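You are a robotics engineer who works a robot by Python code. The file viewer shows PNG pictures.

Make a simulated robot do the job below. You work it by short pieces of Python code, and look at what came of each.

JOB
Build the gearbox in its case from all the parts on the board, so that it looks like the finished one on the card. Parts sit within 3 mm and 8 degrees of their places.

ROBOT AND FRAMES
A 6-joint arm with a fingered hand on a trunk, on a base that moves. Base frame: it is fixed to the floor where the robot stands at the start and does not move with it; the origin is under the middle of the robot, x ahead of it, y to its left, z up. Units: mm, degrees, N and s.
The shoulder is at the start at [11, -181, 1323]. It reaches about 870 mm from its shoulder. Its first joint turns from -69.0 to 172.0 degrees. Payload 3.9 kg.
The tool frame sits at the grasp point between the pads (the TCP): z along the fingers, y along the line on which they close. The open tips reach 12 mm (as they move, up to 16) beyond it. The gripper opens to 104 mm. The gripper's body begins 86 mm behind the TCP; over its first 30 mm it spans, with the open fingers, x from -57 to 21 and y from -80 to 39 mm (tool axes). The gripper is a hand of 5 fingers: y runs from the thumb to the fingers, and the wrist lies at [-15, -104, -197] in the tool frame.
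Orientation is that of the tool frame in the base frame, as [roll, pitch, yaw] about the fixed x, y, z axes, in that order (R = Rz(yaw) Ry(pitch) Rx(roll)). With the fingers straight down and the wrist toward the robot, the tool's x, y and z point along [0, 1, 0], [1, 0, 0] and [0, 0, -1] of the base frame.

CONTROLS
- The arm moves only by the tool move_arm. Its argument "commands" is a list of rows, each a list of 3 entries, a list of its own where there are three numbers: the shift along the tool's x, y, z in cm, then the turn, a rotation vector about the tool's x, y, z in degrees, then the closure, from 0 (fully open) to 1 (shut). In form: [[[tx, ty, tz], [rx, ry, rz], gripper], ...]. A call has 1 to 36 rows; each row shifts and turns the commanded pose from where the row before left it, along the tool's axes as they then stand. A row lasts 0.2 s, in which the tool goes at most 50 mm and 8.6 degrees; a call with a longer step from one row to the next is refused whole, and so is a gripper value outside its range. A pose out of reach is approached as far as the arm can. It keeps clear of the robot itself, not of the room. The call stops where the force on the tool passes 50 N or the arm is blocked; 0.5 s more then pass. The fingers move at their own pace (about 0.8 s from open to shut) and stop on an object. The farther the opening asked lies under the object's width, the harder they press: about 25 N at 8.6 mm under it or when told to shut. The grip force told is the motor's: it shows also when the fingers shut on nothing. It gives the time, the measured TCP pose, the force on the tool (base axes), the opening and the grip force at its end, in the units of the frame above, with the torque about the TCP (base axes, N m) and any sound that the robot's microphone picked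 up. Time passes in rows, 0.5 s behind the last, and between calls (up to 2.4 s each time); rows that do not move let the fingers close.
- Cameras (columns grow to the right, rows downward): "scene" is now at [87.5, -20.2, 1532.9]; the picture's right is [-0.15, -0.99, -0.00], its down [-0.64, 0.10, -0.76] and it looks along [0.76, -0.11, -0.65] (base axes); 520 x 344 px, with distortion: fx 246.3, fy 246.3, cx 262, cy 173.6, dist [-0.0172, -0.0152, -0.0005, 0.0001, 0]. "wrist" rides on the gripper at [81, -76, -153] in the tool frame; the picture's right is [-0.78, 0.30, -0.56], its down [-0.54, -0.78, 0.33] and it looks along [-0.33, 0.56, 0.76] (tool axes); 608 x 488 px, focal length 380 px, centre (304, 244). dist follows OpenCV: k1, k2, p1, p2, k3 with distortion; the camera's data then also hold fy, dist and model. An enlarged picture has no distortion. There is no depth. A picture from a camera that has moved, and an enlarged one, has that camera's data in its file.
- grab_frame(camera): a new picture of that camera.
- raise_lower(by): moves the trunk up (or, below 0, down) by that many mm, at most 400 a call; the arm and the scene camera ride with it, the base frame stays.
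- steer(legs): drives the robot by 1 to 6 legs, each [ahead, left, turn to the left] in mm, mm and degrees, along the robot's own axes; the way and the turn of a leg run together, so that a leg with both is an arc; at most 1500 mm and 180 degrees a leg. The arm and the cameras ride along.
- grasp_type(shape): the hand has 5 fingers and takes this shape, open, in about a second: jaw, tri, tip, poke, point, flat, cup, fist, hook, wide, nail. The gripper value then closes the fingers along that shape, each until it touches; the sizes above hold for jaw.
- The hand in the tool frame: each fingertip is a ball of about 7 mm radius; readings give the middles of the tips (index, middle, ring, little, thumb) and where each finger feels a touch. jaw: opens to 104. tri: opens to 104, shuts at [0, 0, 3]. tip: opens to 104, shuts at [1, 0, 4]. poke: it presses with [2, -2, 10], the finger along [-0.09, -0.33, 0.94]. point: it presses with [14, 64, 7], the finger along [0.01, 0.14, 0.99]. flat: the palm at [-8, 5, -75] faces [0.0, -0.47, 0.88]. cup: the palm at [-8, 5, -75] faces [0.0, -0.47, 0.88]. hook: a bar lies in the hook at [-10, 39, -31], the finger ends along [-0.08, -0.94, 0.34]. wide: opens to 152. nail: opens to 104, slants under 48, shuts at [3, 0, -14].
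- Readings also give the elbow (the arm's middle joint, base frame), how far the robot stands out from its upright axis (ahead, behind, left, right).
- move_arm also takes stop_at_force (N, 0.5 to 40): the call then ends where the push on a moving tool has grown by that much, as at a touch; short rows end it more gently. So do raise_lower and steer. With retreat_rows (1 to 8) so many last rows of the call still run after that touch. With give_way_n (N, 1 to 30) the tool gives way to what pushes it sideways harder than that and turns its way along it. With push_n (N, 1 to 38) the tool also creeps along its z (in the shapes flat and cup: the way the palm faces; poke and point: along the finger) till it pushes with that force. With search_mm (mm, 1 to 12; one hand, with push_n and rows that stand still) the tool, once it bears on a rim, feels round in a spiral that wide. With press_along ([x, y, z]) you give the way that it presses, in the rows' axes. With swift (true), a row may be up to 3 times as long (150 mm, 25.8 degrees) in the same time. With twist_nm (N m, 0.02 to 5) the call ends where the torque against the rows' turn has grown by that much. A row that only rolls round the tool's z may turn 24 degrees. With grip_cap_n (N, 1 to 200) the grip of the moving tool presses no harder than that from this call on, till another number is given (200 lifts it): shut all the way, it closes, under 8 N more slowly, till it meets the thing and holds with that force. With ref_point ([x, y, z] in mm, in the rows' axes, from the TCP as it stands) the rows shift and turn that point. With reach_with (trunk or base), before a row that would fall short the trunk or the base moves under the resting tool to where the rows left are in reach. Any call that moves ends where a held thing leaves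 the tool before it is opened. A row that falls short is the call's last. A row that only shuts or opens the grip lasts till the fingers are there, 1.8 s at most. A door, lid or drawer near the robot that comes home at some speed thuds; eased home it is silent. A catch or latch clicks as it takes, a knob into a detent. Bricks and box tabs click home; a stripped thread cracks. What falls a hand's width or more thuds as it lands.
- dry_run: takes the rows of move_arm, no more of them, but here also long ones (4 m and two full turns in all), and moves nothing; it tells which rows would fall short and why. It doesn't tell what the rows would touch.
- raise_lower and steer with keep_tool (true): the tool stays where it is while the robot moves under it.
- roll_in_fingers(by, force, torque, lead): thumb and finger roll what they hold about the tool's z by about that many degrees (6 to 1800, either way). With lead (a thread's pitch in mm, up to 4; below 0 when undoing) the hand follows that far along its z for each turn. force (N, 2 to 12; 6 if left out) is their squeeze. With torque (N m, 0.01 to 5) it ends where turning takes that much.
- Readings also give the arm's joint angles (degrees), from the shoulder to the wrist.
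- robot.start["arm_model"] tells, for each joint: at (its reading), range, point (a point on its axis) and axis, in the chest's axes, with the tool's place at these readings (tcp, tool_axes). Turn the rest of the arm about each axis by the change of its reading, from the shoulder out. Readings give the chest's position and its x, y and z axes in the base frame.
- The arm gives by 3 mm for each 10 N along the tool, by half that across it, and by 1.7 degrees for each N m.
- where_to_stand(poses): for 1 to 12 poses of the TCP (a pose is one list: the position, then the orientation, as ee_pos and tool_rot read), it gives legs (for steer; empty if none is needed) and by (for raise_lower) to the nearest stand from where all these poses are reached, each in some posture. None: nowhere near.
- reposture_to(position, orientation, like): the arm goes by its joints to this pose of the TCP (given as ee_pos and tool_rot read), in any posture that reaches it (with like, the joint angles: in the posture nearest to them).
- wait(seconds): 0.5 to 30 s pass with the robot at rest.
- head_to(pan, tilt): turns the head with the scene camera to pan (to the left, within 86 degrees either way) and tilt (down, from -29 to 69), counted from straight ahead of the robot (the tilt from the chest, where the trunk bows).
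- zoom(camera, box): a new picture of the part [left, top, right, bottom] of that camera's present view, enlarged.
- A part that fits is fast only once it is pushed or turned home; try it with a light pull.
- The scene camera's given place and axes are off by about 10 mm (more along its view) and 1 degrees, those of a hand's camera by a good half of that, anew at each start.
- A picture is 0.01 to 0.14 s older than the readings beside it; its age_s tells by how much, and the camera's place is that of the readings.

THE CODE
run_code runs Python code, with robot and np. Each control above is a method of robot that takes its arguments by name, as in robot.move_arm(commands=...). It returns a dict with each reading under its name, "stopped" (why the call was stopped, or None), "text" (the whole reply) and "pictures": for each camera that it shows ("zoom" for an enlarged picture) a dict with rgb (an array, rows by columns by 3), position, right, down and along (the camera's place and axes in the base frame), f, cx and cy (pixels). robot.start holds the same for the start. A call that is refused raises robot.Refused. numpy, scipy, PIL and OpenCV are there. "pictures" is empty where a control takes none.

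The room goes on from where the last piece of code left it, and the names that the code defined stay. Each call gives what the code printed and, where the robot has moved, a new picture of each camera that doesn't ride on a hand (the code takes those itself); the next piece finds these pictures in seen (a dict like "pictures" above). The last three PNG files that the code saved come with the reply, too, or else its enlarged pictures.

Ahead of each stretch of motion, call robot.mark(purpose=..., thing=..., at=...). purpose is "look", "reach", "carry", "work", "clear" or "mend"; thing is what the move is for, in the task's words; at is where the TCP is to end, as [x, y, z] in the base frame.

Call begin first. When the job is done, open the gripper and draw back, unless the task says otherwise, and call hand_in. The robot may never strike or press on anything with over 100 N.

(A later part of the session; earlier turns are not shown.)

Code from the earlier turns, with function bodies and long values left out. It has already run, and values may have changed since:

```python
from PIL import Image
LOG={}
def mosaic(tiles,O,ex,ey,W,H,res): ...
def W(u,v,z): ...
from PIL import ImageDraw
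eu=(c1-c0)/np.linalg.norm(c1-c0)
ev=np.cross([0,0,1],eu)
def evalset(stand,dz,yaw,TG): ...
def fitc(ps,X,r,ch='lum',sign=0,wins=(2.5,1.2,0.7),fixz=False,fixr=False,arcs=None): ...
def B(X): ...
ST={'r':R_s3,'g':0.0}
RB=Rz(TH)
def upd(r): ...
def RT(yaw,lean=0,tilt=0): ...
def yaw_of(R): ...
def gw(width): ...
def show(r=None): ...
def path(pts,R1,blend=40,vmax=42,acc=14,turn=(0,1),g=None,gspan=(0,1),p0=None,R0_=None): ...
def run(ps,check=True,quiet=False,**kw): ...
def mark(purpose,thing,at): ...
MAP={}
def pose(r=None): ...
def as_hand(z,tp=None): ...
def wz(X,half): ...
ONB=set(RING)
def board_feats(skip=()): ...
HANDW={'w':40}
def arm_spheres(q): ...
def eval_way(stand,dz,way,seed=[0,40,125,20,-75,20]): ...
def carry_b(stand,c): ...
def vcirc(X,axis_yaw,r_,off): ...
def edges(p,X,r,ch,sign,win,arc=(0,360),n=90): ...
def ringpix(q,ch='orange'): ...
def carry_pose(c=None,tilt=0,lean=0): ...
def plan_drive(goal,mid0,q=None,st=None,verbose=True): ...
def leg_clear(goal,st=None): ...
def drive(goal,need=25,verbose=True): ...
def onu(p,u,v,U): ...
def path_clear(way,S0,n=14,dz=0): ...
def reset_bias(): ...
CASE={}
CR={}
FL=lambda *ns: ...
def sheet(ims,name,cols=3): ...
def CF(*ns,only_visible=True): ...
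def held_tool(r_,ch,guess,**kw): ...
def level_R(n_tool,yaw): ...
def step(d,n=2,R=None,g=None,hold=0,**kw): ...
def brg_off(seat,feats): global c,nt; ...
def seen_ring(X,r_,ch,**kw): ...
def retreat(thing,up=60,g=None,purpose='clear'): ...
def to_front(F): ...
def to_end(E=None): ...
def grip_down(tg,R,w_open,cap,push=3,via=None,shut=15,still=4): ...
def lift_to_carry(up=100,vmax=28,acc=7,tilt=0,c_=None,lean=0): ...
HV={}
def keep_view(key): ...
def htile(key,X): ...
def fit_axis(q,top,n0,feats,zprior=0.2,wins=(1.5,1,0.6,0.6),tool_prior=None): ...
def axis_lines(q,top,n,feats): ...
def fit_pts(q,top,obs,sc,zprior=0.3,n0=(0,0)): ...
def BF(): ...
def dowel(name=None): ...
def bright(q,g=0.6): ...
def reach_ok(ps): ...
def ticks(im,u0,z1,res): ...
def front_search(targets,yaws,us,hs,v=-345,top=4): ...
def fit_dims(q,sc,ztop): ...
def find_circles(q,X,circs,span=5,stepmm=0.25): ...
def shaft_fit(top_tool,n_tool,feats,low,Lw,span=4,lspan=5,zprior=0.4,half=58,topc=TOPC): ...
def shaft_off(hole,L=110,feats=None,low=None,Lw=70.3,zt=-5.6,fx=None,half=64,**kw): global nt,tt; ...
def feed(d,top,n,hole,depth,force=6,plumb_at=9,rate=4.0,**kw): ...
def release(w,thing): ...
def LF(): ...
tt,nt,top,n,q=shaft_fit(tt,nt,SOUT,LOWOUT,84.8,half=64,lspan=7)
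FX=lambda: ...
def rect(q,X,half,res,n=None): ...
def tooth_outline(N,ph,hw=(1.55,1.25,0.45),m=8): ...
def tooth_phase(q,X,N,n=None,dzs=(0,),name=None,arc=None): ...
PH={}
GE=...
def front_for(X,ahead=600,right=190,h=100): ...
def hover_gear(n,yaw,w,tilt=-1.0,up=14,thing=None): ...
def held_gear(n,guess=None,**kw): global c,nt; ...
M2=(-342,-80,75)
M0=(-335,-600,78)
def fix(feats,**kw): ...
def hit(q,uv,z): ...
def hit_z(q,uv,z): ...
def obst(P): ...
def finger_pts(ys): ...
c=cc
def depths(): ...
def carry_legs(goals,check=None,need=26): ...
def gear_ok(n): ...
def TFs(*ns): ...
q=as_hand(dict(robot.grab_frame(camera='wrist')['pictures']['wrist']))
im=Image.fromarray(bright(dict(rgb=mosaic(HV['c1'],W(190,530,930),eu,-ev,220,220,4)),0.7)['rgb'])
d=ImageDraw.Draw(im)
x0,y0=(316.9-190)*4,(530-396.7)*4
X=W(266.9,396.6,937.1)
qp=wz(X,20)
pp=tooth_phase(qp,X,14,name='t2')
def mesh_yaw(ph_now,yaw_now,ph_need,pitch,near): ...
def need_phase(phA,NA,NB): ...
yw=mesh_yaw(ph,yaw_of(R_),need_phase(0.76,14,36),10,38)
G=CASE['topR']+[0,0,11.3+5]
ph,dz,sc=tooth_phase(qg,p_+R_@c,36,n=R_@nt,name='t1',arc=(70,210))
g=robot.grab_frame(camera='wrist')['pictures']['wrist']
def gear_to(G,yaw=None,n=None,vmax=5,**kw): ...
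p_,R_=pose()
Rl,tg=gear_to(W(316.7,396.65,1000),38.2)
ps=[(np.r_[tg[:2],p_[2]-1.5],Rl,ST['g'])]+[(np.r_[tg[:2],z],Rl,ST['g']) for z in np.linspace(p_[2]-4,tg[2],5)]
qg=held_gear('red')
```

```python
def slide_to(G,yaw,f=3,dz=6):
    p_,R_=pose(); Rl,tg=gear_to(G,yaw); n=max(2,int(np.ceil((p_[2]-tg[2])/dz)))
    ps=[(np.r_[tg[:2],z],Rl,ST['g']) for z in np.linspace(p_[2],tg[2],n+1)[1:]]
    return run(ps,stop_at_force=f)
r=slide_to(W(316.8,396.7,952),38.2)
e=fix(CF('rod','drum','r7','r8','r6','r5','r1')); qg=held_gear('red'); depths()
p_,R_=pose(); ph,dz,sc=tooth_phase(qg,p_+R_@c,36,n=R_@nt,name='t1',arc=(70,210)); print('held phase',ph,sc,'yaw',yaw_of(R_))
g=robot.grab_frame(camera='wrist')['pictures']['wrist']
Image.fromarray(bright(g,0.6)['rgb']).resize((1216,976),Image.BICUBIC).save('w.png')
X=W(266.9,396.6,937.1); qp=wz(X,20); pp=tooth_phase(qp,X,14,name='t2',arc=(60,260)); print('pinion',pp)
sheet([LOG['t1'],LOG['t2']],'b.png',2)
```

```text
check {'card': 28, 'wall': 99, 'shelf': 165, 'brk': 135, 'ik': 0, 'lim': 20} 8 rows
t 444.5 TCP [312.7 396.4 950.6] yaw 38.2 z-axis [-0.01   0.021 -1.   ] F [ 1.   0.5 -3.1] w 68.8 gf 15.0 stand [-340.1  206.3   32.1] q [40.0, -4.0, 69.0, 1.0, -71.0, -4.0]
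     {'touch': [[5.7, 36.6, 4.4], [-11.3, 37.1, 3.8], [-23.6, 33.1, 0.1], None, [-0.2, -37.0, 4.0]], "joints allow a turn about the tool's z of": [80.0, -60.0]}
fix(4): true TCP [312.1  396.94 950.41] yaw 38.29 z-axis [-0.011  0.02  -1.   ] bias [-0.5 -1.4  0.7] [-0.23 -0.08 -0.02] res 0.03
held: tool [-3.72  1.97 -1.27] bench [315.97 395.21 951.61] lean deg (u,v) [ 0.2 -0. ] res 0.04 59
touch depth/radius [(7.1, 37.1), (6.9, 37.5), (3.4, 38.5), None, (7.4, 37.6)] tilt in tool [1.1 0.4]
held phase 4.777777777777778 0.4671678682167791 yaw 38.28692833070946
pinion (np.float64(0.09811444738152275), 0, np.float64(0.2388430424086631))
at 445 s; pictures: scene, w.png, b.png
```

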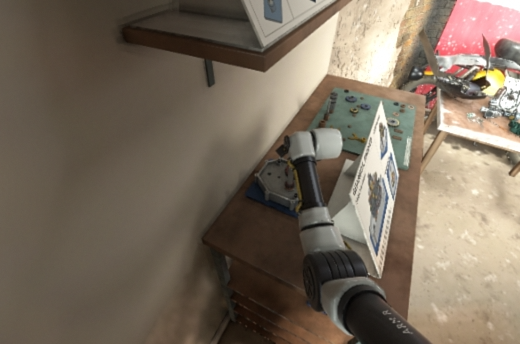

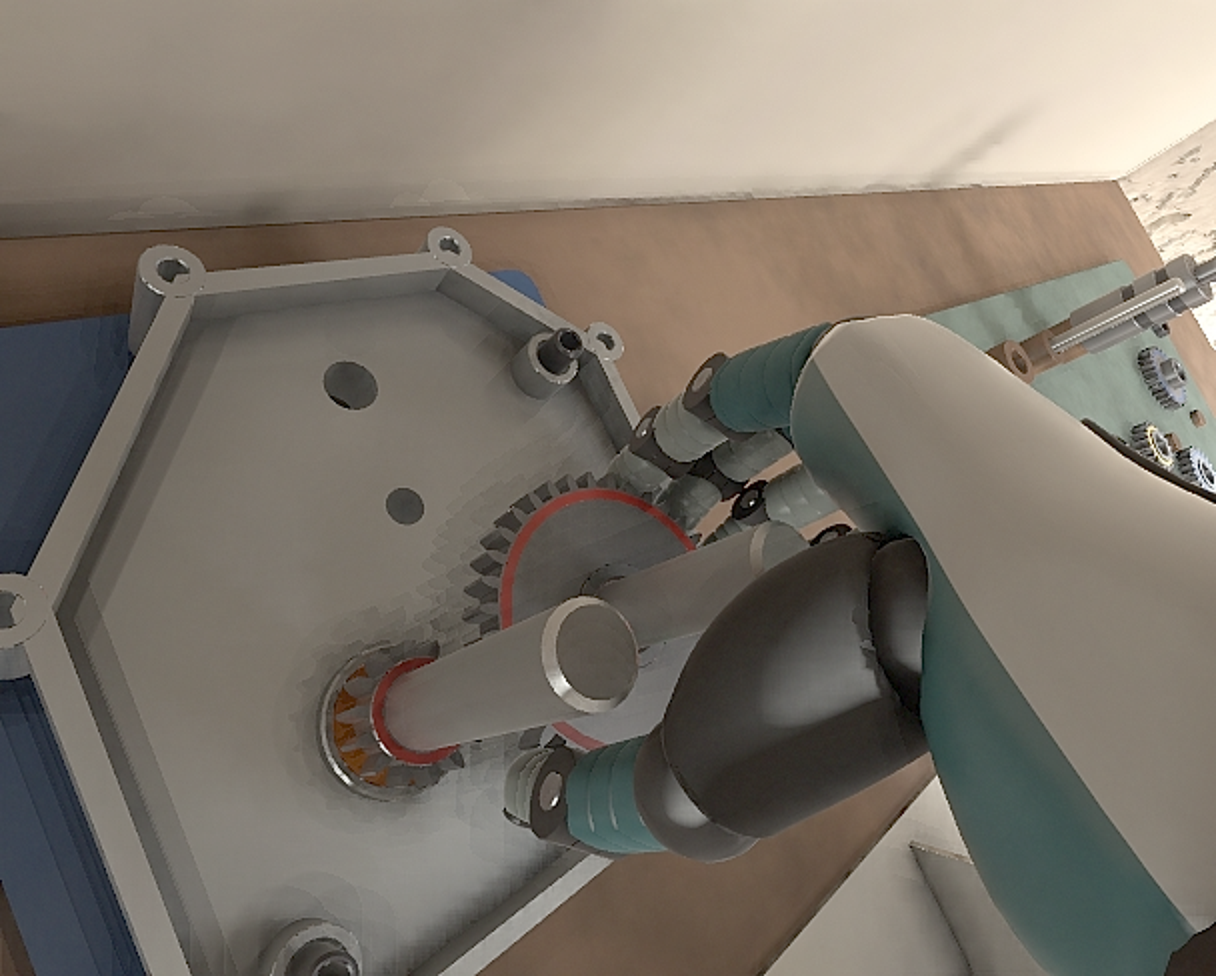

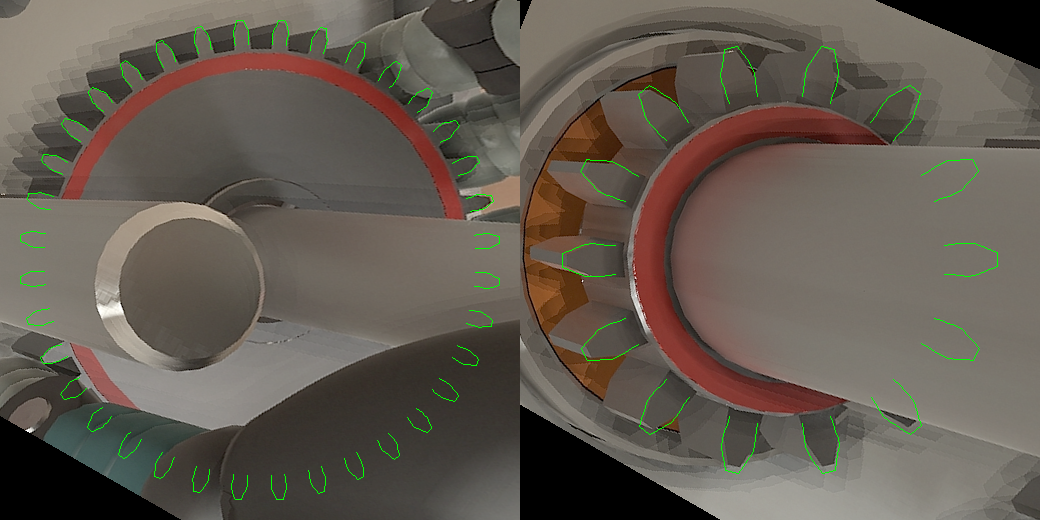

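```python
p_,R_=pose(); Rl,tg=gear_to(W(316.85,396.7,942),38.25)
ps=[(np.r_[tg[:2],z],Rl,ST['g']) for z in (p_[2]-1,p_[2]-3,p_[2]-5.5,p_[2]-7.5,tg[2])]
r=run(ps,stop_at_force=3)
e=fix(CF('rod','drum','r7','r8','r6','r5','r1')); qg=held_gear('red'); depths()
g=robot.grab_frame(camera='wrist')['pictures']['wrist']
Image.fromarray(bright(g,0.6)['rgb']).resize((1216,976),Image.BICUBIC).save('w.png')
```

```text
check {'card': 30, 'wall': 99, 'shelf': 207, 'brk': 156, 'ik': 0, 'lim': 20} 5 rows
t 446.1 TCP [312.9 400.  941. ] yaw 38.1 z-axis [-0.011  0.024 -1.   ] F [-0.8 -0.7 -2.6] w 68.8 gf 15.1 stand [-340.1  206.3   32.1] q [40.0, -4.0, 67.0, 1.0, -69.0, -4.0]
     {'touch': [[5.2, 37.3, 2.9], [-11.4, 37.3, 3.9], [-22.8, 32.3, 0.1], None, [-0.2, -36.7, 2.9]], "joints allow a turn about the tool's z of": [80.0, -50.0]}
fix(4): true TCP [313.29 399.23 940.84] yaw 38.04 z-axis [-0.01   0.023 -1.   ] bias [-0.1 -2.1  0.5] [-0.28 -0.17 -0.06] res 0.03
held: tool [-3.82  1.82 -1.06] bench [317.09 397.32 941.82] lean deg (u,v) [-0. -0.] res 0.03 57
touch depth/radius [(5.5, 37.8), (6.9, 37.8), (3.4, 37.5), None, (6.0, 37.2)] tilt in tool [1.4 0.3]
at 446 s; pictures: scene, w.png
```

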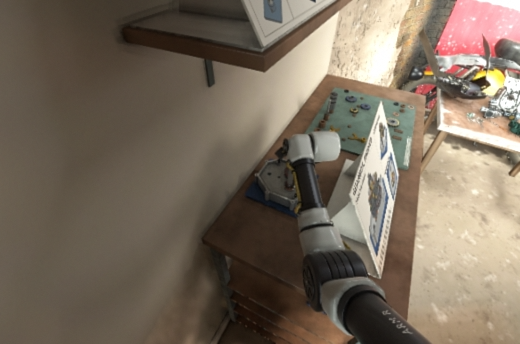

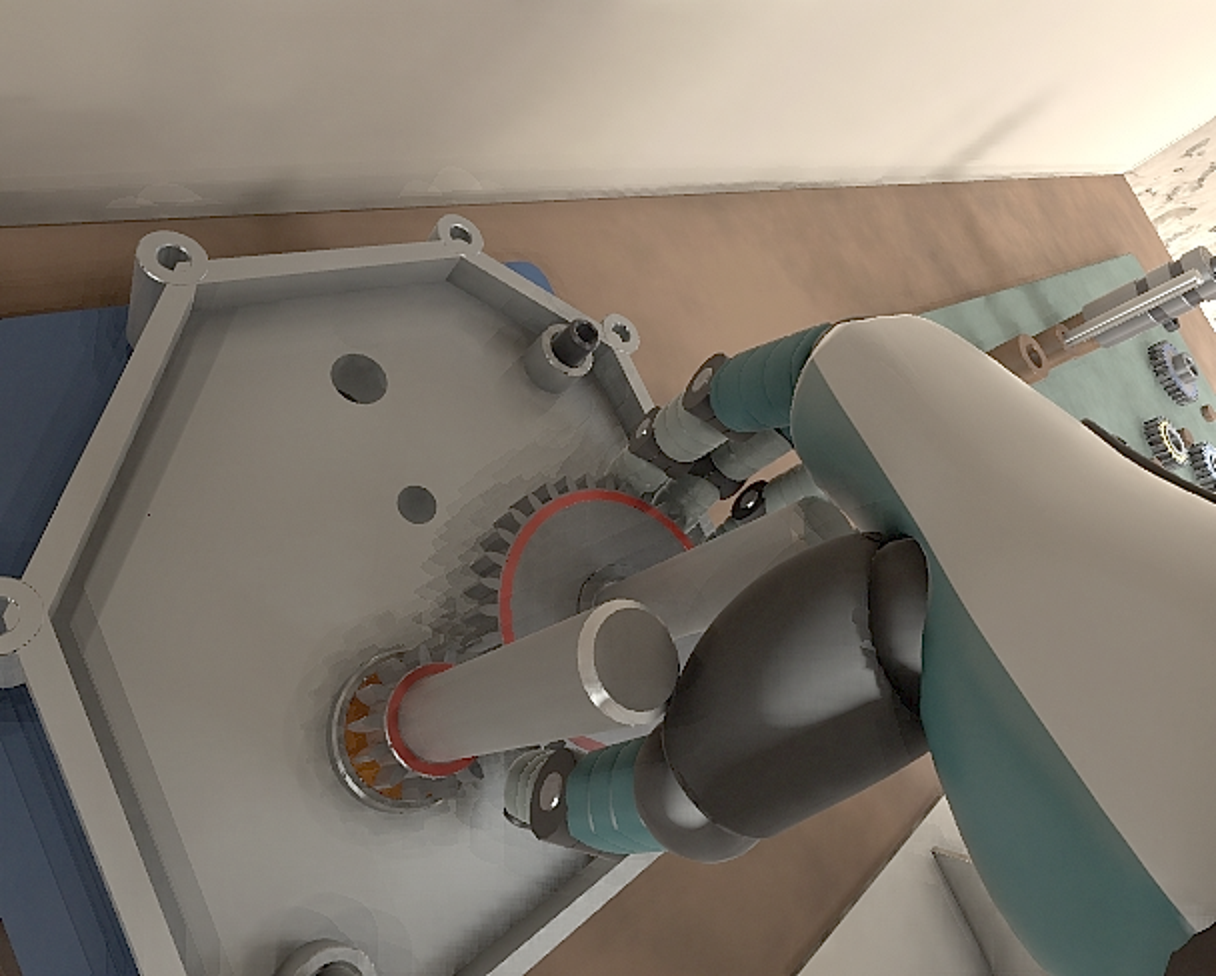

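```python
r=release(79,'red gear')
x,q=seen_ring(W(316.9,396.7,936),32.75,'red')
p0,R0_=pose(); cpw,Rc_=carry_pose()
ps=path([np.r_[p0[:2],1042],cpw],Rc_,turn=(0.55,1),blend=14,vmax=36,acc=10)
print([B(p).round().tolist() for p,_,_ in ps])
if x[2]<938.5:
    r=run(ps)
    e=fix(CF('rod','drum','r7','r8','r6','r5','r1'))
    x,q=seen_ring(W(316.9,396.7,936),32.75,'red')
    Image.fromarray(bright(wz(W(295,397,940),55),0.6)['rgb']).resize((1216,976),Image.BICUBIC).save('w.png')
```

```text
check {'card': 29, 'wall': 96, 'shelf': 216, 'brk': 161, 'ik': 0, 'lim': 20} 1 rows
t 447.3 TCP [313.6 399.6 941.1] yaw 38.0 z-axis [-0.009  0.024 -1.   ] F [ 0.3 -0.4  0.5] w 79.0 gf 0.0 stand [-340.1  206.3   32.1] q [40.0, -4.0, 67.0, 1.0, -69.0, -4.0]
     {'mean force': [-0.06, 0.11, -1.26], "joints allow a turn about the tool's z of": [80.0, -50.0]}
held: tool [-4.51  1.52  4.92] bench [317.51 397.08 936.12] lean deg (u,v) [-0.   0.1] res 0.04 60
[[314.0, 400.0, 951.0], [314.0, 400.0, 969.0], [314.0, 400.0, 998.0], [313.0, 399.0, 1032.0], [292.0, 383.0, 1046.0], [265.0, 362.0, 1051.0], [243.0, 345.0, 1056.0], [228.0, 334.0, 1059.0], [221.0, 328.0, 1060.0]]
check {'card': 25, 'wall': 96, 'shelf': 104, 'brk': 114, 'ik': 0, 'lim': 13} 9 rows
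t 449.6 TCP [ 219.8  325.9 1059. ] yaw 22.2 z-axis [-0.    -0.002 -1.   ] F [-0.3 -0.3 -0.2] w 79.0 gf 0.0 stand [-340.1  206.3   32.1] q [31.0, -11.0, 106.0, -17.0, -99.0, 4.0]
     {"joints allow a turn about the tool's z of": [0.0, -80.0]}
fix(7): true TCP [ 220.26  327.49 1058.68] yaw 22.2 z-axis [-0.001  0.001 -1.   ] bias [ 0.4 -0.6  0.2] [-0.08 -0.11 -0.11] res 0.04
held: tool [ 27.44 116.99 123.44] bench [318.08 397.25 935.22] lean deg (u,v) [-0.1  0. ] res 0.04 97
at 450 s; pictures: scene, w.png
```

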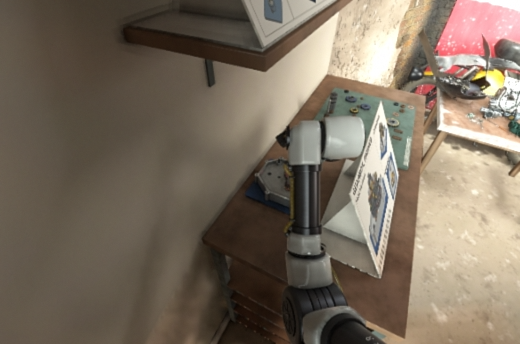

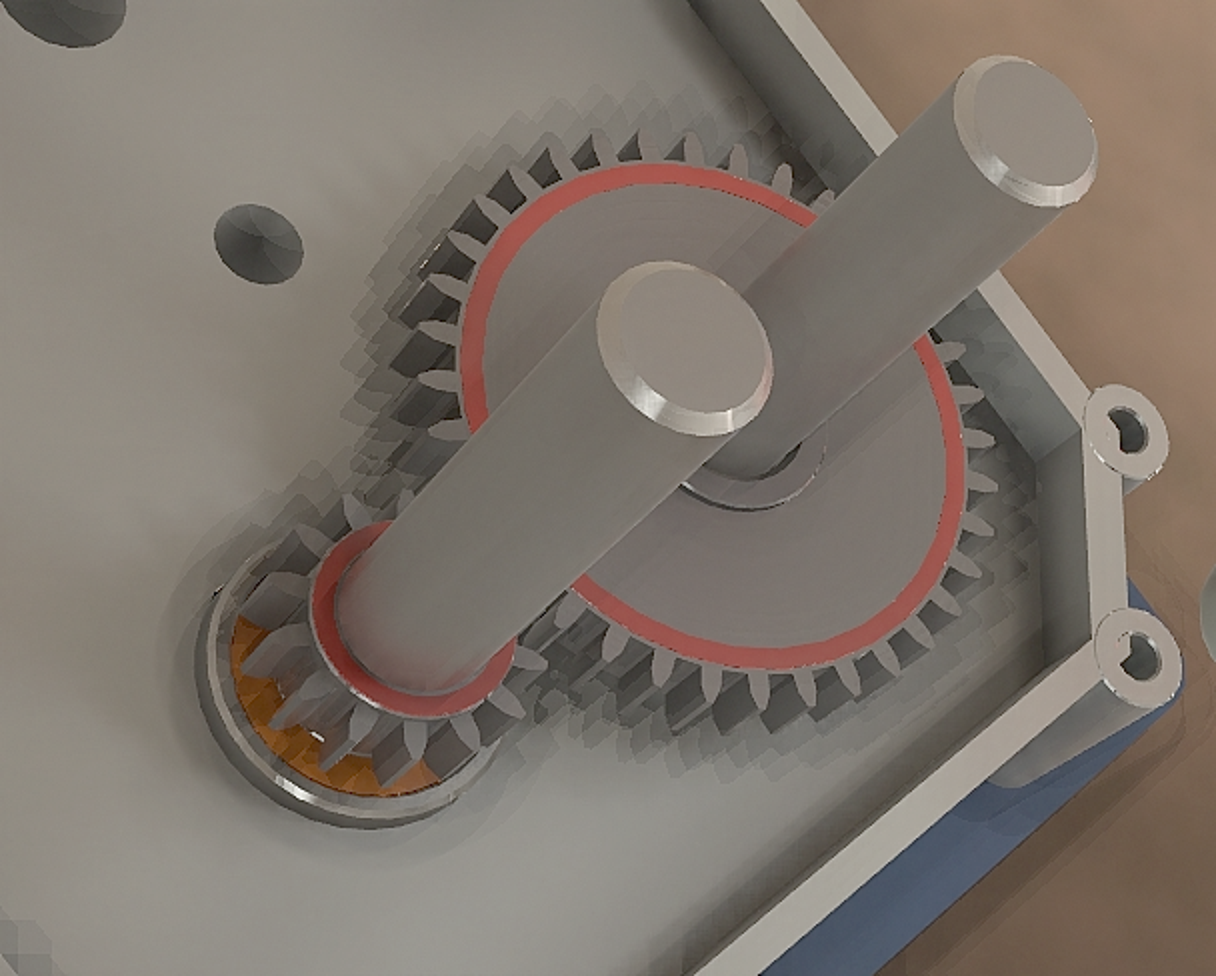

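```python
CASE['red']=x[:3].copy(); HANDW['w']=79
F=front_for(MAP['bluS']); print(F,[ (y,evalset(F,0,y,[(941.6,270,1000),(941.6,270,903)])) for y in (85,95,105,115)])
print(leg_clear(F,np.array(M0,float))[0])
mark('reach','small blue gear',MAP['bluS']+[0,0,1.5])
ok=carry_legs([M2,M0,F],need=28); show()
r=upd(robot.grasp_type(shape='tri')); ST['g']=0; HANDW['w']=104
e=fix(board_feats()); keep_view('h9')
def top_sheet(key,u0,v0,half,z=890.4,res=5,name='a.png',marks=()):
    im=Image.fromarray(bright(dict(rgb=mosaic(HV[key],W(u0-half,v0+half,z),eu,-ev,2*half,2*half,res)),0.7)['rgb']); d=ImageDraw.Draw(im)
    for u in range(int(u0-half)//20*20+20,int(u0+half),20): d.line([((u-u0+half)*res,0),((u-u0+half)*res,10)],fill=(255,0,0)); d.text(((u-u0+half)*res,10),str(u),fill=(255,255,0))
    for v in range(int(v0-half)//20*20+20,int(v0+half),20): d.line([(0,(v0+half-v)*res),(10,(v0+half-v)*res)],fill=(255,0,0)); d.text((12,(v0+half-v)*res-5),str(v),fill=(255,255,0))
    for (mu,mv,mr) in marks: d.ellipse([(mu-mr-u0+half)*res,(v0+half-mv-mr)*res,(mu+mr-u0+half)*res,(v0+half-mv+mr)*res],outline=(255,0,0))
    im.save(name)
top_sheet('h9',941,290,110,z=895,res=4.5)
```

```text
(859, -354, 100) [(85, (205, 13, {'card': 289, 'wall': 205, 'shelf': 232, 'brk': 747}, [34.0, -10.0, 85.0, -19.0, -83.0, 14.0])), (95, (205, 16, {'card': 303, 'wall': 205, 'shelf': 230, 'brk': 767}, [34.0, -7.0, 86.0, -10.0, -84.0, 5.0])), (105, (205, 19, {'card': 320, 'wall': 205, 'shelf': 226, 'brk': 787}, [34.0, -4.0, 87.0, -1.0, -85.0, -4.0])), (115, (208, 21, {'card': 340, 'wall': 208, 'shelf': 221, 'brk': 799}, [35.0, -2.0, 87.0, 7.0, -86.0, -12.0]))]
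{'card': 79, 'wall': 270, 'brk': 551, 'shelf': 243, 'base': 70, 'basewall': 69, 'shafts': 167}
drove [-236.9, -172.5, 42.89] -> [-231.8, -170.2, 42.2] stand [-342.5  -74.8   74.3] clear {'card': 39, 'wall': 93, 'brk': 131, 'shelf': 102, 'base': 56, 'basewall': 36, 'shafts': 323} t 452.6  {} gf 0.0
drove [-508.2, -133.0, 3.69] -> [-518.0, -132.4, 2.9] stand [-341.6 -609.4   77.2] clear {'card': 65, 'wall': 93, 'brk': 173, 'shelf': 115, 'base': 67, 'basewall': 60, 'shafts': 554} t 456.2  {} gf 0.1
drove [286.4, -1202.0, 22.79] -> [280.8, -1197.0, 21.3] stand [ 858.1 -374.9   98.5] clear {'card': 87, 'wall': 271, 'brk': 563, 'shelf': 243, 'base': 70, 'basewall': 62, 'shafts': 169} t 462.7  {} gf 0.1
t 462.7 TCP [ 971.8  177.3 1061. ] yaw 88.4 z-axis [-0.005  0.002 -1.   ] F [ 0.8 -1.2 -0.8] w 79.0 gf 0.1 stand [ 858.1 -374.9   98.5] q [31.0, -11.0, 106.0, -17.0, -99.0, 4.0]
fix(4): true TCP [ 972.46  179.04 1060.22] yaw 88.31 z-axis [-0.004 -0.003 -1.   ] bias [-1.  -2.2  1.6] [-0.26 -0.19 -0.1 ] res 0.06
at 464 s; pictures: scene, a.png
```

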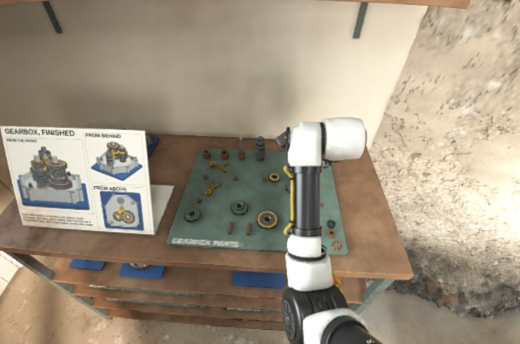

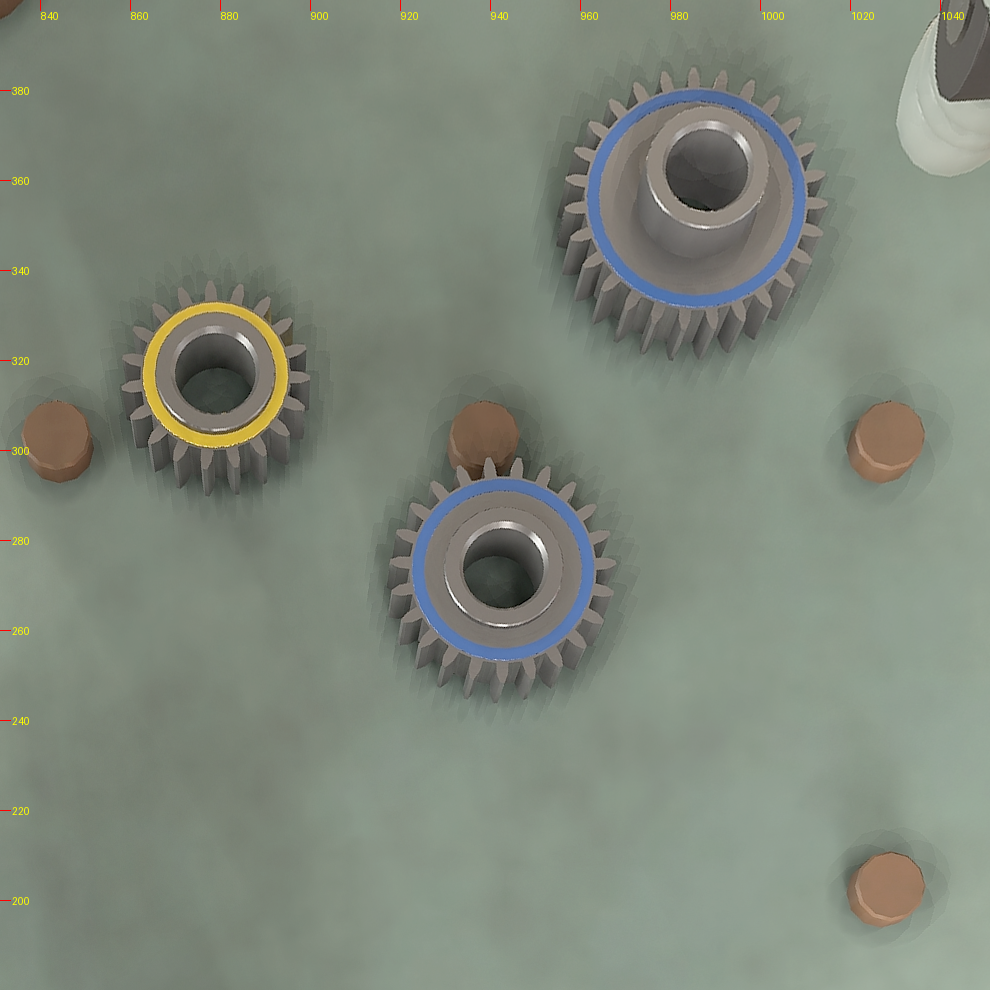

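```python
def hover2(n,yaw,w,tilt=-1.0,lean=0,up=14,cj=(-1.1,1.3,1.5),via_z=60):
    R=RT(yaw,lean,tilt); cj=np.array(cj,float); tg=MAP[n]-R@cj; HANDW['w']=w
    run(path([tg+[0,0,via_z],tg+[0,0,up]],R,g=gw(w),gspan=(0,0.7),vmax=35,acc=10,turn=(0,0.8)))
    N,ch,r_=GE[n]
    fix(board_feats())
    f=fitc([wz(MAP[n],r_+8)],MAP[n],r_,ch,-1,wins=(2,1,0.6),fixz=True); print(n,'moved',(RB.T@(f[0]-MAP[n])).round(2),'r',round(f[1],3)); GE[n]=(N,ch,float(f[1])); MAP[n]=f[0]
    print('tips',ST['r']['fingertips']); return R,MAP[n]-R@cj
R,tg=hover2('bluS',140,60)
g=robot.grab_frame(camera='wrist')['pictures']['wrist']
Image.fromarray(bright(g,0.8)['rgb']).resize((1216,976),Image.BICUBIC).save('w.png'); print(B(tg))
```

```text
check {'card': 349, 'wall': 216, 'shelf': 236, 'brk': 810, 'ik': 0, 'lim': 14} 11 rows
t 466.2 TCP [938.5 270.1 916.7] yaw 139.9 z-axis [-0.01   0.009 -1.   ] F [-0.3 -0.3 -0.1] w 59.5 gf 0.1 stand [ 858.  -374.9   98.5] q [40.0, 2.0, 65.0, 27.0, -76.0, -42.0]
     {"joints allow a turn about the tool's z of": [130.0, -30.0]}
fix(1): true TCP [942.61 267.35 916.4 ] yaw 139.92 z-axis [-0.011  0.01  -1.   ] bias [ 3.1 -5.   1.3] [-0.19 -0.13 -0.1 ] res 0.02
bluS moved [0.02 0.01 0.  ] r 19.753
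tips [[8.6, 36.5, 3.5], [-8.9, 39.0, 4.3], [-25.5, -6.7, -55.0], [-36.1, -8.2, -61.6], [-0.4, -38.0, 2.8]]
[941.9566945  268.35250608 902.97708356]
at 466 s; pictures: scene, w.png
```

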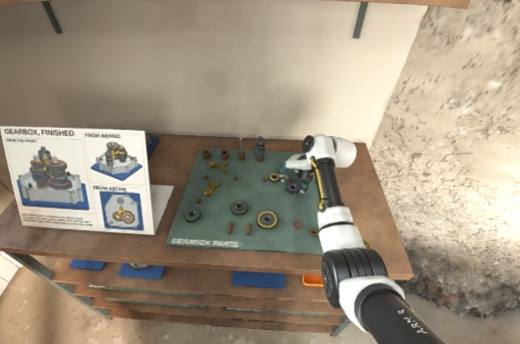

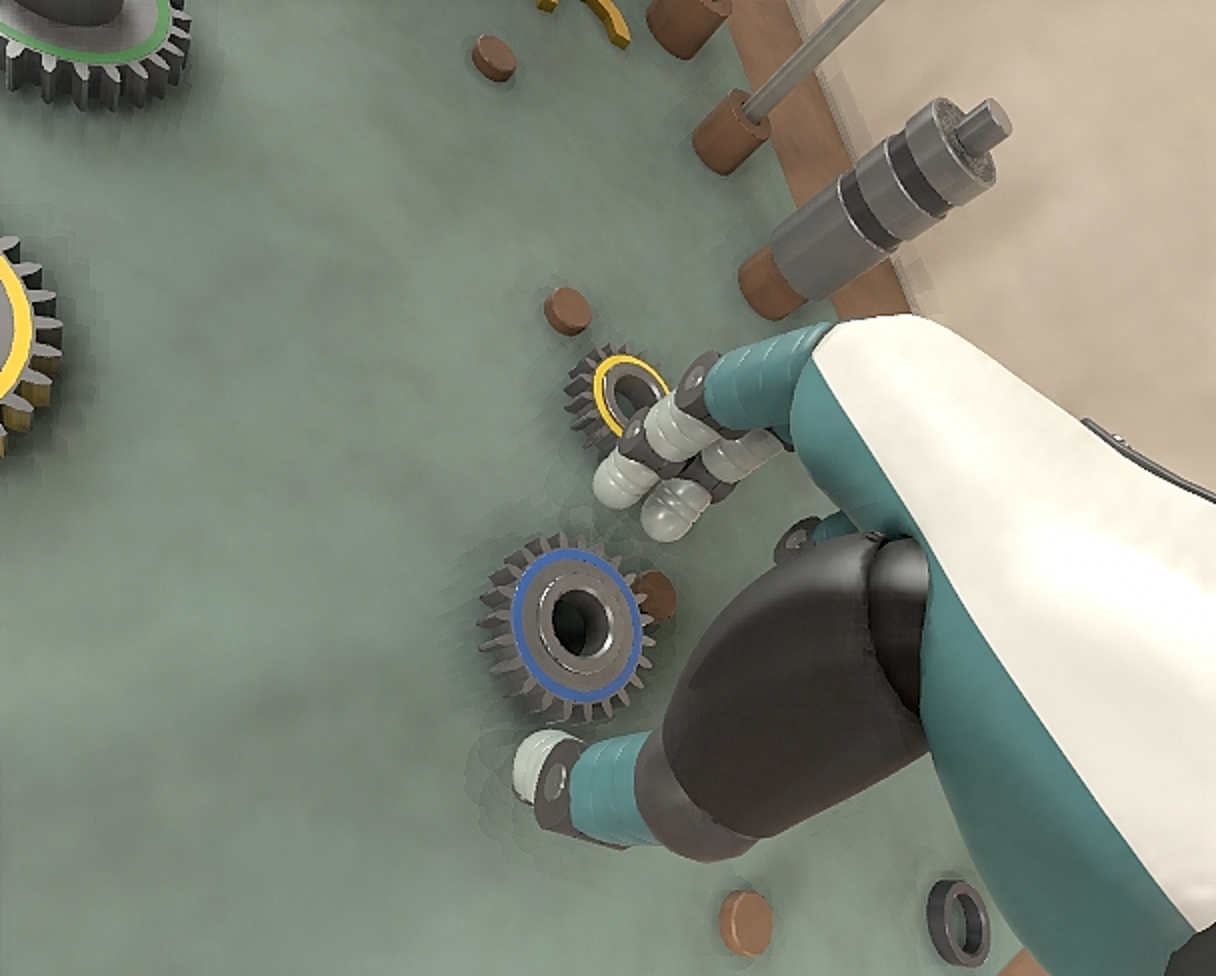

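```python
R=RT(143,0,-1.0); tg=MAP['bluS']-R@np.array([-1.1,1.3,1.5])
r=grip_down(tg,R,56,cap=13,push=10,shut=32,still=4)
c=np.array([-1.1,1.3,0.]); q=held_gear('bluS'); depths()
```

```text
check {'card': 347, 'wall': 216, 'shelf': 262, 'brk': 821, 'ik': 0, 'lim': 26} 8 rows
t 468.8 TCP [943.9 268.  903. ] yaw 142.9 z-axis [-0.004  0.008 -1.   ] F [ 2.7 -2.1 10.6] w 40.4 gf 13.0 stand [ 858.  -374.9   98.5] q [42.0, 3.0, 59.0, 29.0, -75.0, -47.0]
     {'mean force': [-0.26, -1.43, 11.0], 'touch': [[8.6, 23.2, 4.0], [-7.4, 22.3, 2.7], None, None, [2.8, -28.8, 7.0]], "joints allow a turn about the tool's z of": [130.0, -20.0]}
tips [[8.1, 27.3, 4.0], [-9.6, 26.0, 3.0], [-24.8, -6.7, -60.7], [-36.3, -6.9, -66.9], [0.8, -30.9, 2.9]]
held: tool [ 1.68 -0.58  3.11] bench [943.38 266.37 899.88] lean deg (u,v) [  27.9 -182.1] res 0.03 120
touch depth/radius [(14.0, 22.0), (23.6, 11.6), None, None, (-16.7, 21.7)] tilt in tool [ 38.1 -39.1]
at 469 s; pictures: scene, 1224_zoom.png
```

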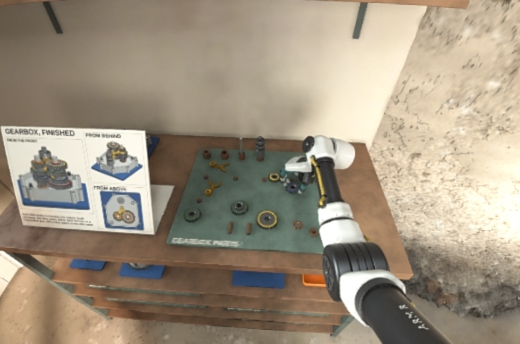

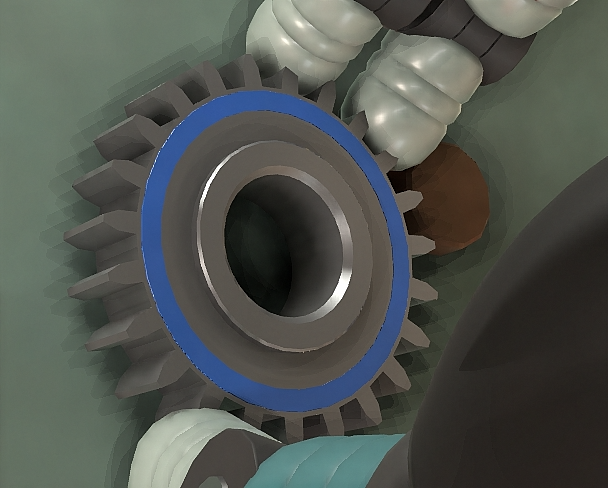

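```python
def held_gear(n,guess=None,**kw):
    global c,nt
    N,ch,r_=GE[n]; g0=c if guess is None else np.array(guess,float)
    c1,n1,q=held_tool(r_,ch,g0,verbose=False,**kw)
    if (pose()[1]@n1)[2]<0.94:
        c1,n1,q=held_tool(r_,ch,g0,tilt=False,verbose=False,wins=(4,2,1)); c1,n1,q=held_tool(r_,ch,c1,verbose=False,wins=(1.0,0.6))
    c,nt=c1,n1; p_,R_=pose(); nb=RB.T@R_@nt
    print('held: tool',c.round(2),'bench',B(p_+R_@c).round(2),'lean (u,v)',np.degrees(nb[:2]).round(1)); return q
q=held_gear('bluS',[0,-1,1]); depths()
```

```text
held: tool [0.57 0.59 1.92] bench [943.13 267.95 901.08] lean (u,v) [-0.2  0.1]
touch depth/radius [(3.7, 25.1), (2.4, 24.8), None, None, (7.3, 27.9)] tilt in tool [-0.1  0.7]
at 469 s; pictures: 1226_zoom.png
```

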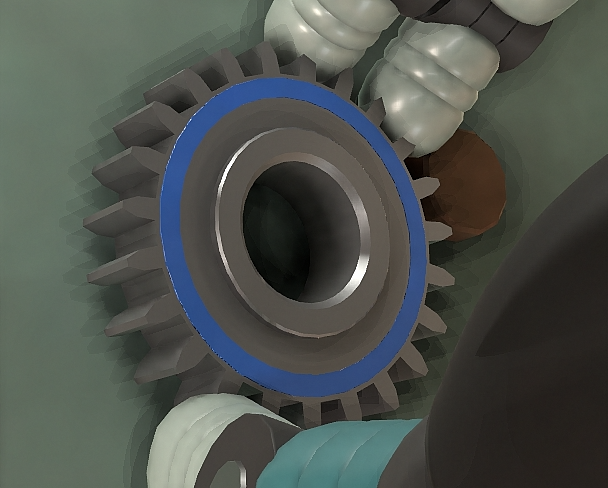

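```python
mark('carry','small blue gear',W(266.9,396.6,965))
ONB.discard('bluS'); HANDW['w']=44
r=step([0,0,14],n=3); print(r['fingertips']); q=held_gear('bluS'); depths(); c0_=c.copy(); n0_=nt.copy(); t0=r['time_s']
r=upd(robot.wait(seconds=3)); show(); q=held_gear('bluS'); depths(); print(r['time_s']-t0,(c-c0_).round(2),np.degrees(nt-n0_).round(2)); print(r['fingertips'])
```

```text
check {'card': 354, 'wall': 216, 'shelf': 256, 'brk': 820, 'ik': 0, 'lim': 26} 3 rows
t 469.8 TCP [943.3 267.5 911.8] yaw 142.9 z-axis [-0.013  0.011 -1.   ] F [ 0.4  0.2 -0.8] w 41.0 gf 12.9 stand [ 858.  -374.8   98.5] q [41.0, 3.0, 62.0, 29.0, -76.0, -46.0]
     {'touch': [[8.8, 22.6, 3.7], [-8.4, 22.0, 4.3], None, None, [1.6, -25.2, 3.5]], "joints allow a turn about the tool's z of": [130.0, -30.0]}
[[7.3, 28.4, 3.8], [-8.6, 26.8, 4.6], [-24.9, -5.0, -65.1], [-36.8, -6.3, -70.4], [-0.6, -28.7, 2.9]]
held: tool [0.3  1.06 1.96] bench [942.23 267.96 909.86] lean (u,v) [0.9 1.3]
touch depth/radius [(3.4, 24.2), (3.6, 24.4), None, None, (3.9, 24.8)] tilt in tool [-1.6  1. ]
t 472.8 TCP [943.2 267.4 911.6] yaw 142.9 z-axis [-0.013  0.011 -1.   ] F [-0.5 -0.  -0.9] w 41.4 gf 13.1 stand [ 858.  -374.9   98.5] q [41.0, 3.0, 62.0, 29.0, -76.0, -46.0]
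     {'mean force': [0.1, 0.19, -1.46], 'touch': [[9.0, 22.3, 4.2], [-9.0, 21.8, 3.4], None, None, [1.2, -24.8, 2.4]]}
held: tool [0.57 1.09 1.82] bench [942.   267.62 909.8 ] lean (u,v) [ 0.1 -0.1]
touch depth/radius [(4.0, 23.9), (3.2, 24.5), None, None, (2.8, 24.4)] tilt in tool [-0.   0.8]
3.0 [ 0.27  0.02 -0.13] [ 1.57 -0.2  -0.03]
[[7.3, 28.4, 3.8], [-9.6, 26.2, 4.1], [-24.9, -5.0, -65.1], [-36.8, -6.3, -70.4], [0.7, -29.0, 2.0]]
at 473 s; pictures: scene, 1229_zoom.png, 1231_zoom.png
```

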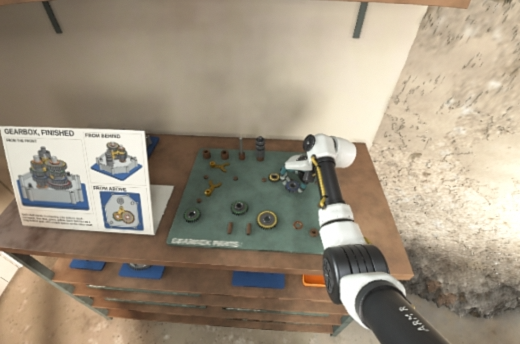

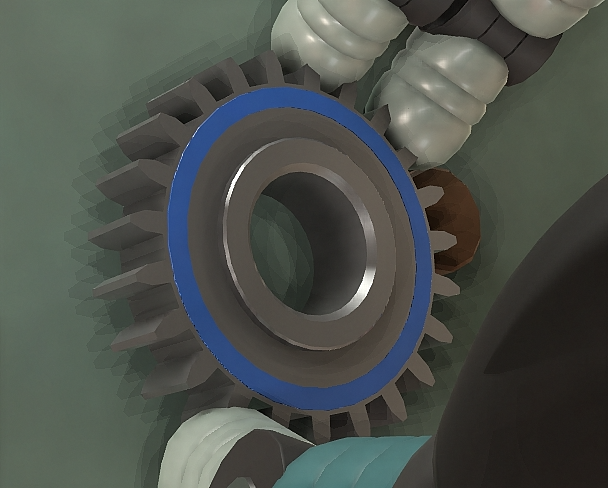

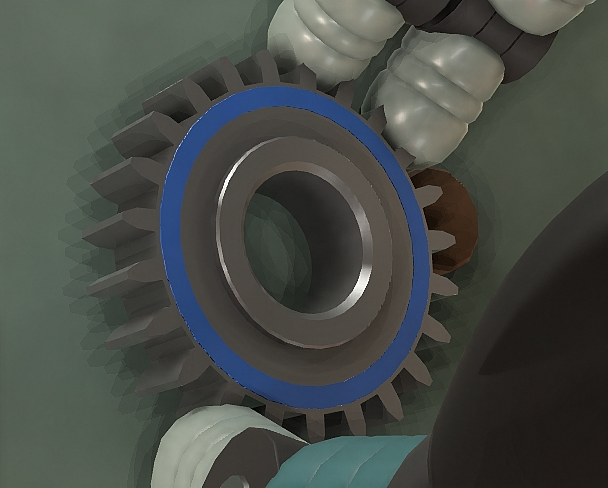

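```python
r=lift_to_carry(up=80,tilt=-0.8,vmax=28,acc=7); q=held_gear('bluS'); depths(); print(r['fingertips'])
print(leg_clear(M0)[0])
for st in [(-338,214,32),(-338,235,31),(-338,245,30)]:
    print(st,[ (y,(evalset(st,0,y,[(266,396,1030),(266,396,990),(266,396,965)]) or [None])[0:2]) for y in (30,35,40,45,50)])
```

```text
check {'card': 350, 'wall': 217, 'shelf': 224, 'brk': 805, 'ik': 0, 'lim': 13} 13 rows
t 475.8 TCP [ 972.7  187.7 1059.6] yaw 88.7 z-axis [-0.004  0.018 -1.   ] F [ 0.7  0.1 -1.3] w 40.5 gf 13.4 stand [ 858.  -374.9   98.5] q [31.0, -10.0, 104.0, -16.0, -97.0, 4.0]
     {'touch': [[9.2, 23.1, 4.3], [-8.5, 22.3, 3.6], None, None, [0.5, -25.6, 3.5]], "joints allow a turn about the tool's z of": [10.0, -80.0]}
held: tool [1.06 1.07 2.2 ] bench [ 971.65  188.8  1057.42] lean (u,v) [-0.1 -0.9]
touch depth/radius [(3.9, 24.6), (3.3, 24.9), None, None, (3.3, 25.3)] tilt in tool [0.3 0.1]
[[7.3, 28.4, 3.8], [-9.6, 26.2, 4.1], [-24.9, -5.0, -65.1], [-36.8, -6.3, -70.4], [0.7, -29.0, 2.0]]
{'card': 97, 'wall': 302, 'brk': 555, 'shelf': 255, 'base': 91, 'basewall': 69, 'shafts': 197}
(-338, 214, 32) [(30, (66, 13)), (35, (59, 14)), (40, (52, 16)), (45, (46, 17)), (50, (40, 19))]
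(-338, 235, 31) [(30, (66, 14)), (35, (59, 16)), (40, (52, 17)), (45, (46, 18)), (50, (41, 20))]
(-338, 245, 30) [(30, (66, 14)), (35, (59, 16)), (40, (52, 17)), (45, (46, 18)), (50, (41, 20))]
at 476 s; pictures: scene, 1235_zoom.png
```

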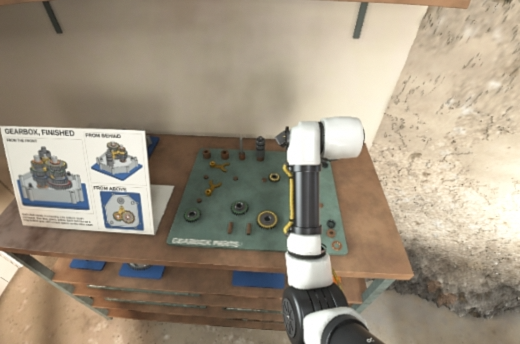

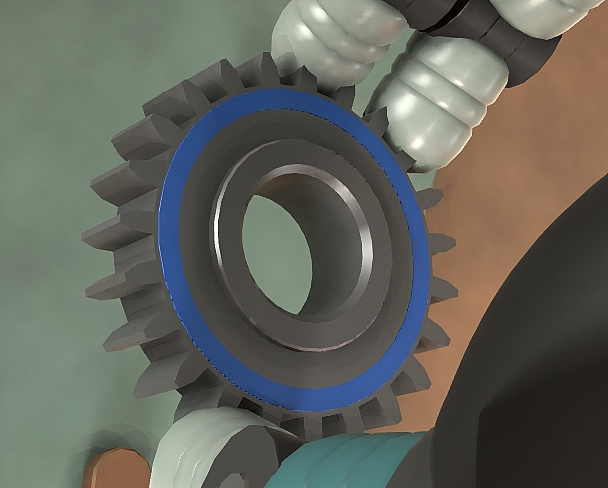

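```python
def gstate():
    e=lambda x,y: c[2]-((x-c[0])*nt[0]+(y-c[1])*nt[1])/nt[2]
    r_=GE[CUR][0]+2
    return np.array([c[0],c[1],e(8.5,r_-2),e(-8.5,r_-2),e(0,-r_)])
CUR='bluS'; print(gstate().round(2))
for i in range(3):
    r=upd(robot.wait(seconds=2)); q=held_gear('bluS'); print(r['time_s'],gstate().round(2),r['grasp_force'],r['gripper_width'],r['touch'])
```

```text
[1.06 1.07 2.29 2.2  2.14]
held: tool [1.07 1.06 2.18] bench [ 971.78  188.95 1057.44] lean (u,v) [ 0.1 -0.9]
477.8 [1.07 1.06 2.27 2.19 2.12] 12.6 40.5 [[8.7, 22.5, 4.1], [-8.7, 21.8, 3.6], None, None, [0.9, -24.6, 3.4]]
held: tool [1.07 1.06 2.19] bench [ 971.78  188.95 1057.54] lean (u,v) [ 0.1 -0.9]
479.8 [1.07 1.06 2.27 2.19 2.12] 12.6 40.5 [[9.7, 22.5, 4.5], [-8.5, 21.6, 2.7], None, None, [0.6, -24.4, 3.1]]
held: tool [1.68 1.65 2.41] bench [ 971.18  189.56 1057.33] lean (u,v) [-0.5 -0. ]
481.8 [1.68 1.65 2.89 2.62 1.92] 13.4 39.9 [[9.8, 24.0, 3.2], [-8.3, 22.2, 2.9], None, None, [1.4, -23.6, 2.7]]
at 482 s; pictures: scene, 1238_zoom.png, 1240_zoom.png, 1242_zoom.png
```

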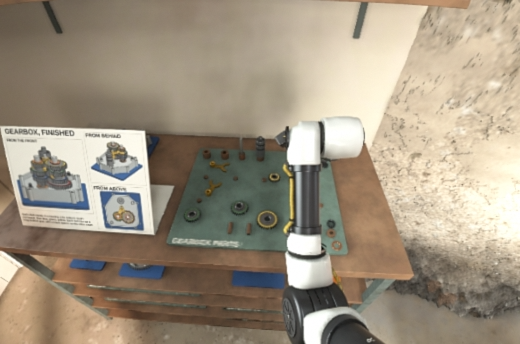

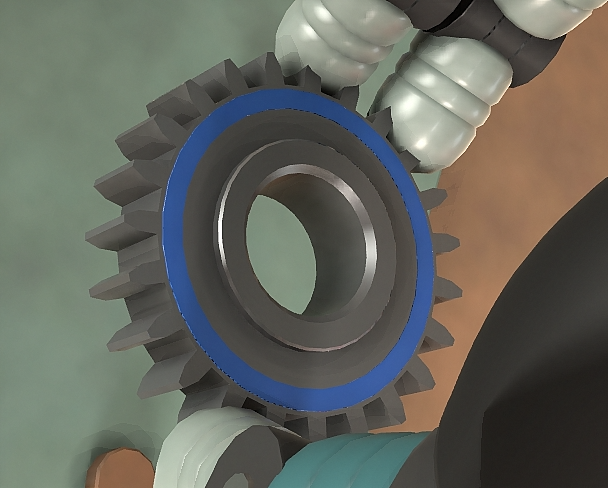

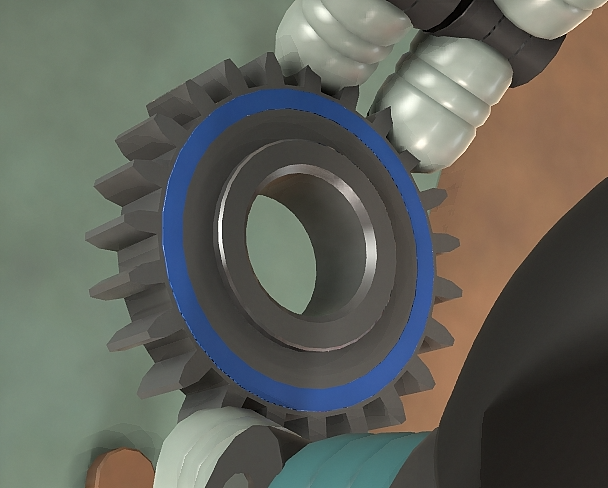

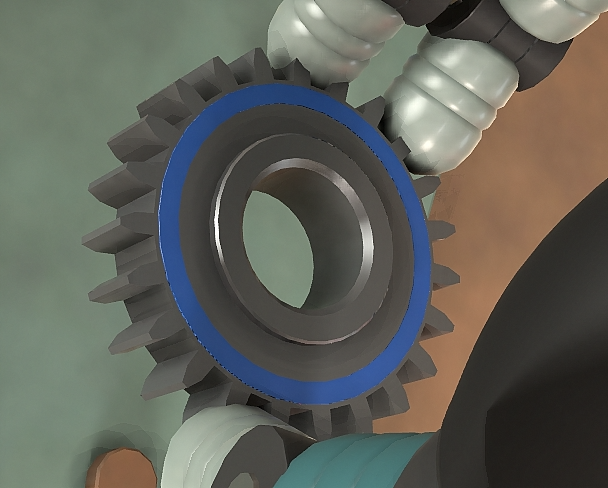

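```python
p0,_=pose()
for nm,S in (('sock1',(999,104)),('sock2',(1049,104)),('barR',(809,104)),('barL',(753,104))):
    for yaw in (95,110,125,140,155):
        Rl=RT(yaw,0,-0.5); t=W(*S,907.5)-Rl@c
        ps=path([t+[0,0,45],t],Rl,vmax=30,acc=7,turn=(0,0.8))
        print(nm,yaw,len(ps),reach_ok(ps),end=' | ')
    print()
e=fix(board_feats()); keep_view('h10'); top_sheet('h10',1000,130,90,z=896.4,res=5,marks=[(999,104,12.5),(1049,104,12.5)])
```

```text
sock1 95 10 False | sock1 110 10 True | sock1 125 10 True | sock1 140 12 True | sock1 155 14 True | 
sock2 95 10 True | sock2 110 10 True | sock2 125 10 True | sock2 140 12 True | sock2 155 14 True | 
barR 95 12 False | barR 110 12 False | barR 125 12 False | barR 140 12 False | barR 155 14 False | 
barL 95 14 False | barL 110 14 False | barL 125 14 False | barL 140 14 False | barL 155 14 False | 
fix(3): true TCP [ 970.06  188.29 1059.44] yaw 89.02 z-axis [-0.008  0.02  -1.   ] bias [ 0.3 -4.5  1. ] [-0.05 -0.03 -0.08] res 0.07
at 482 s; pictures: scene, a.png
```

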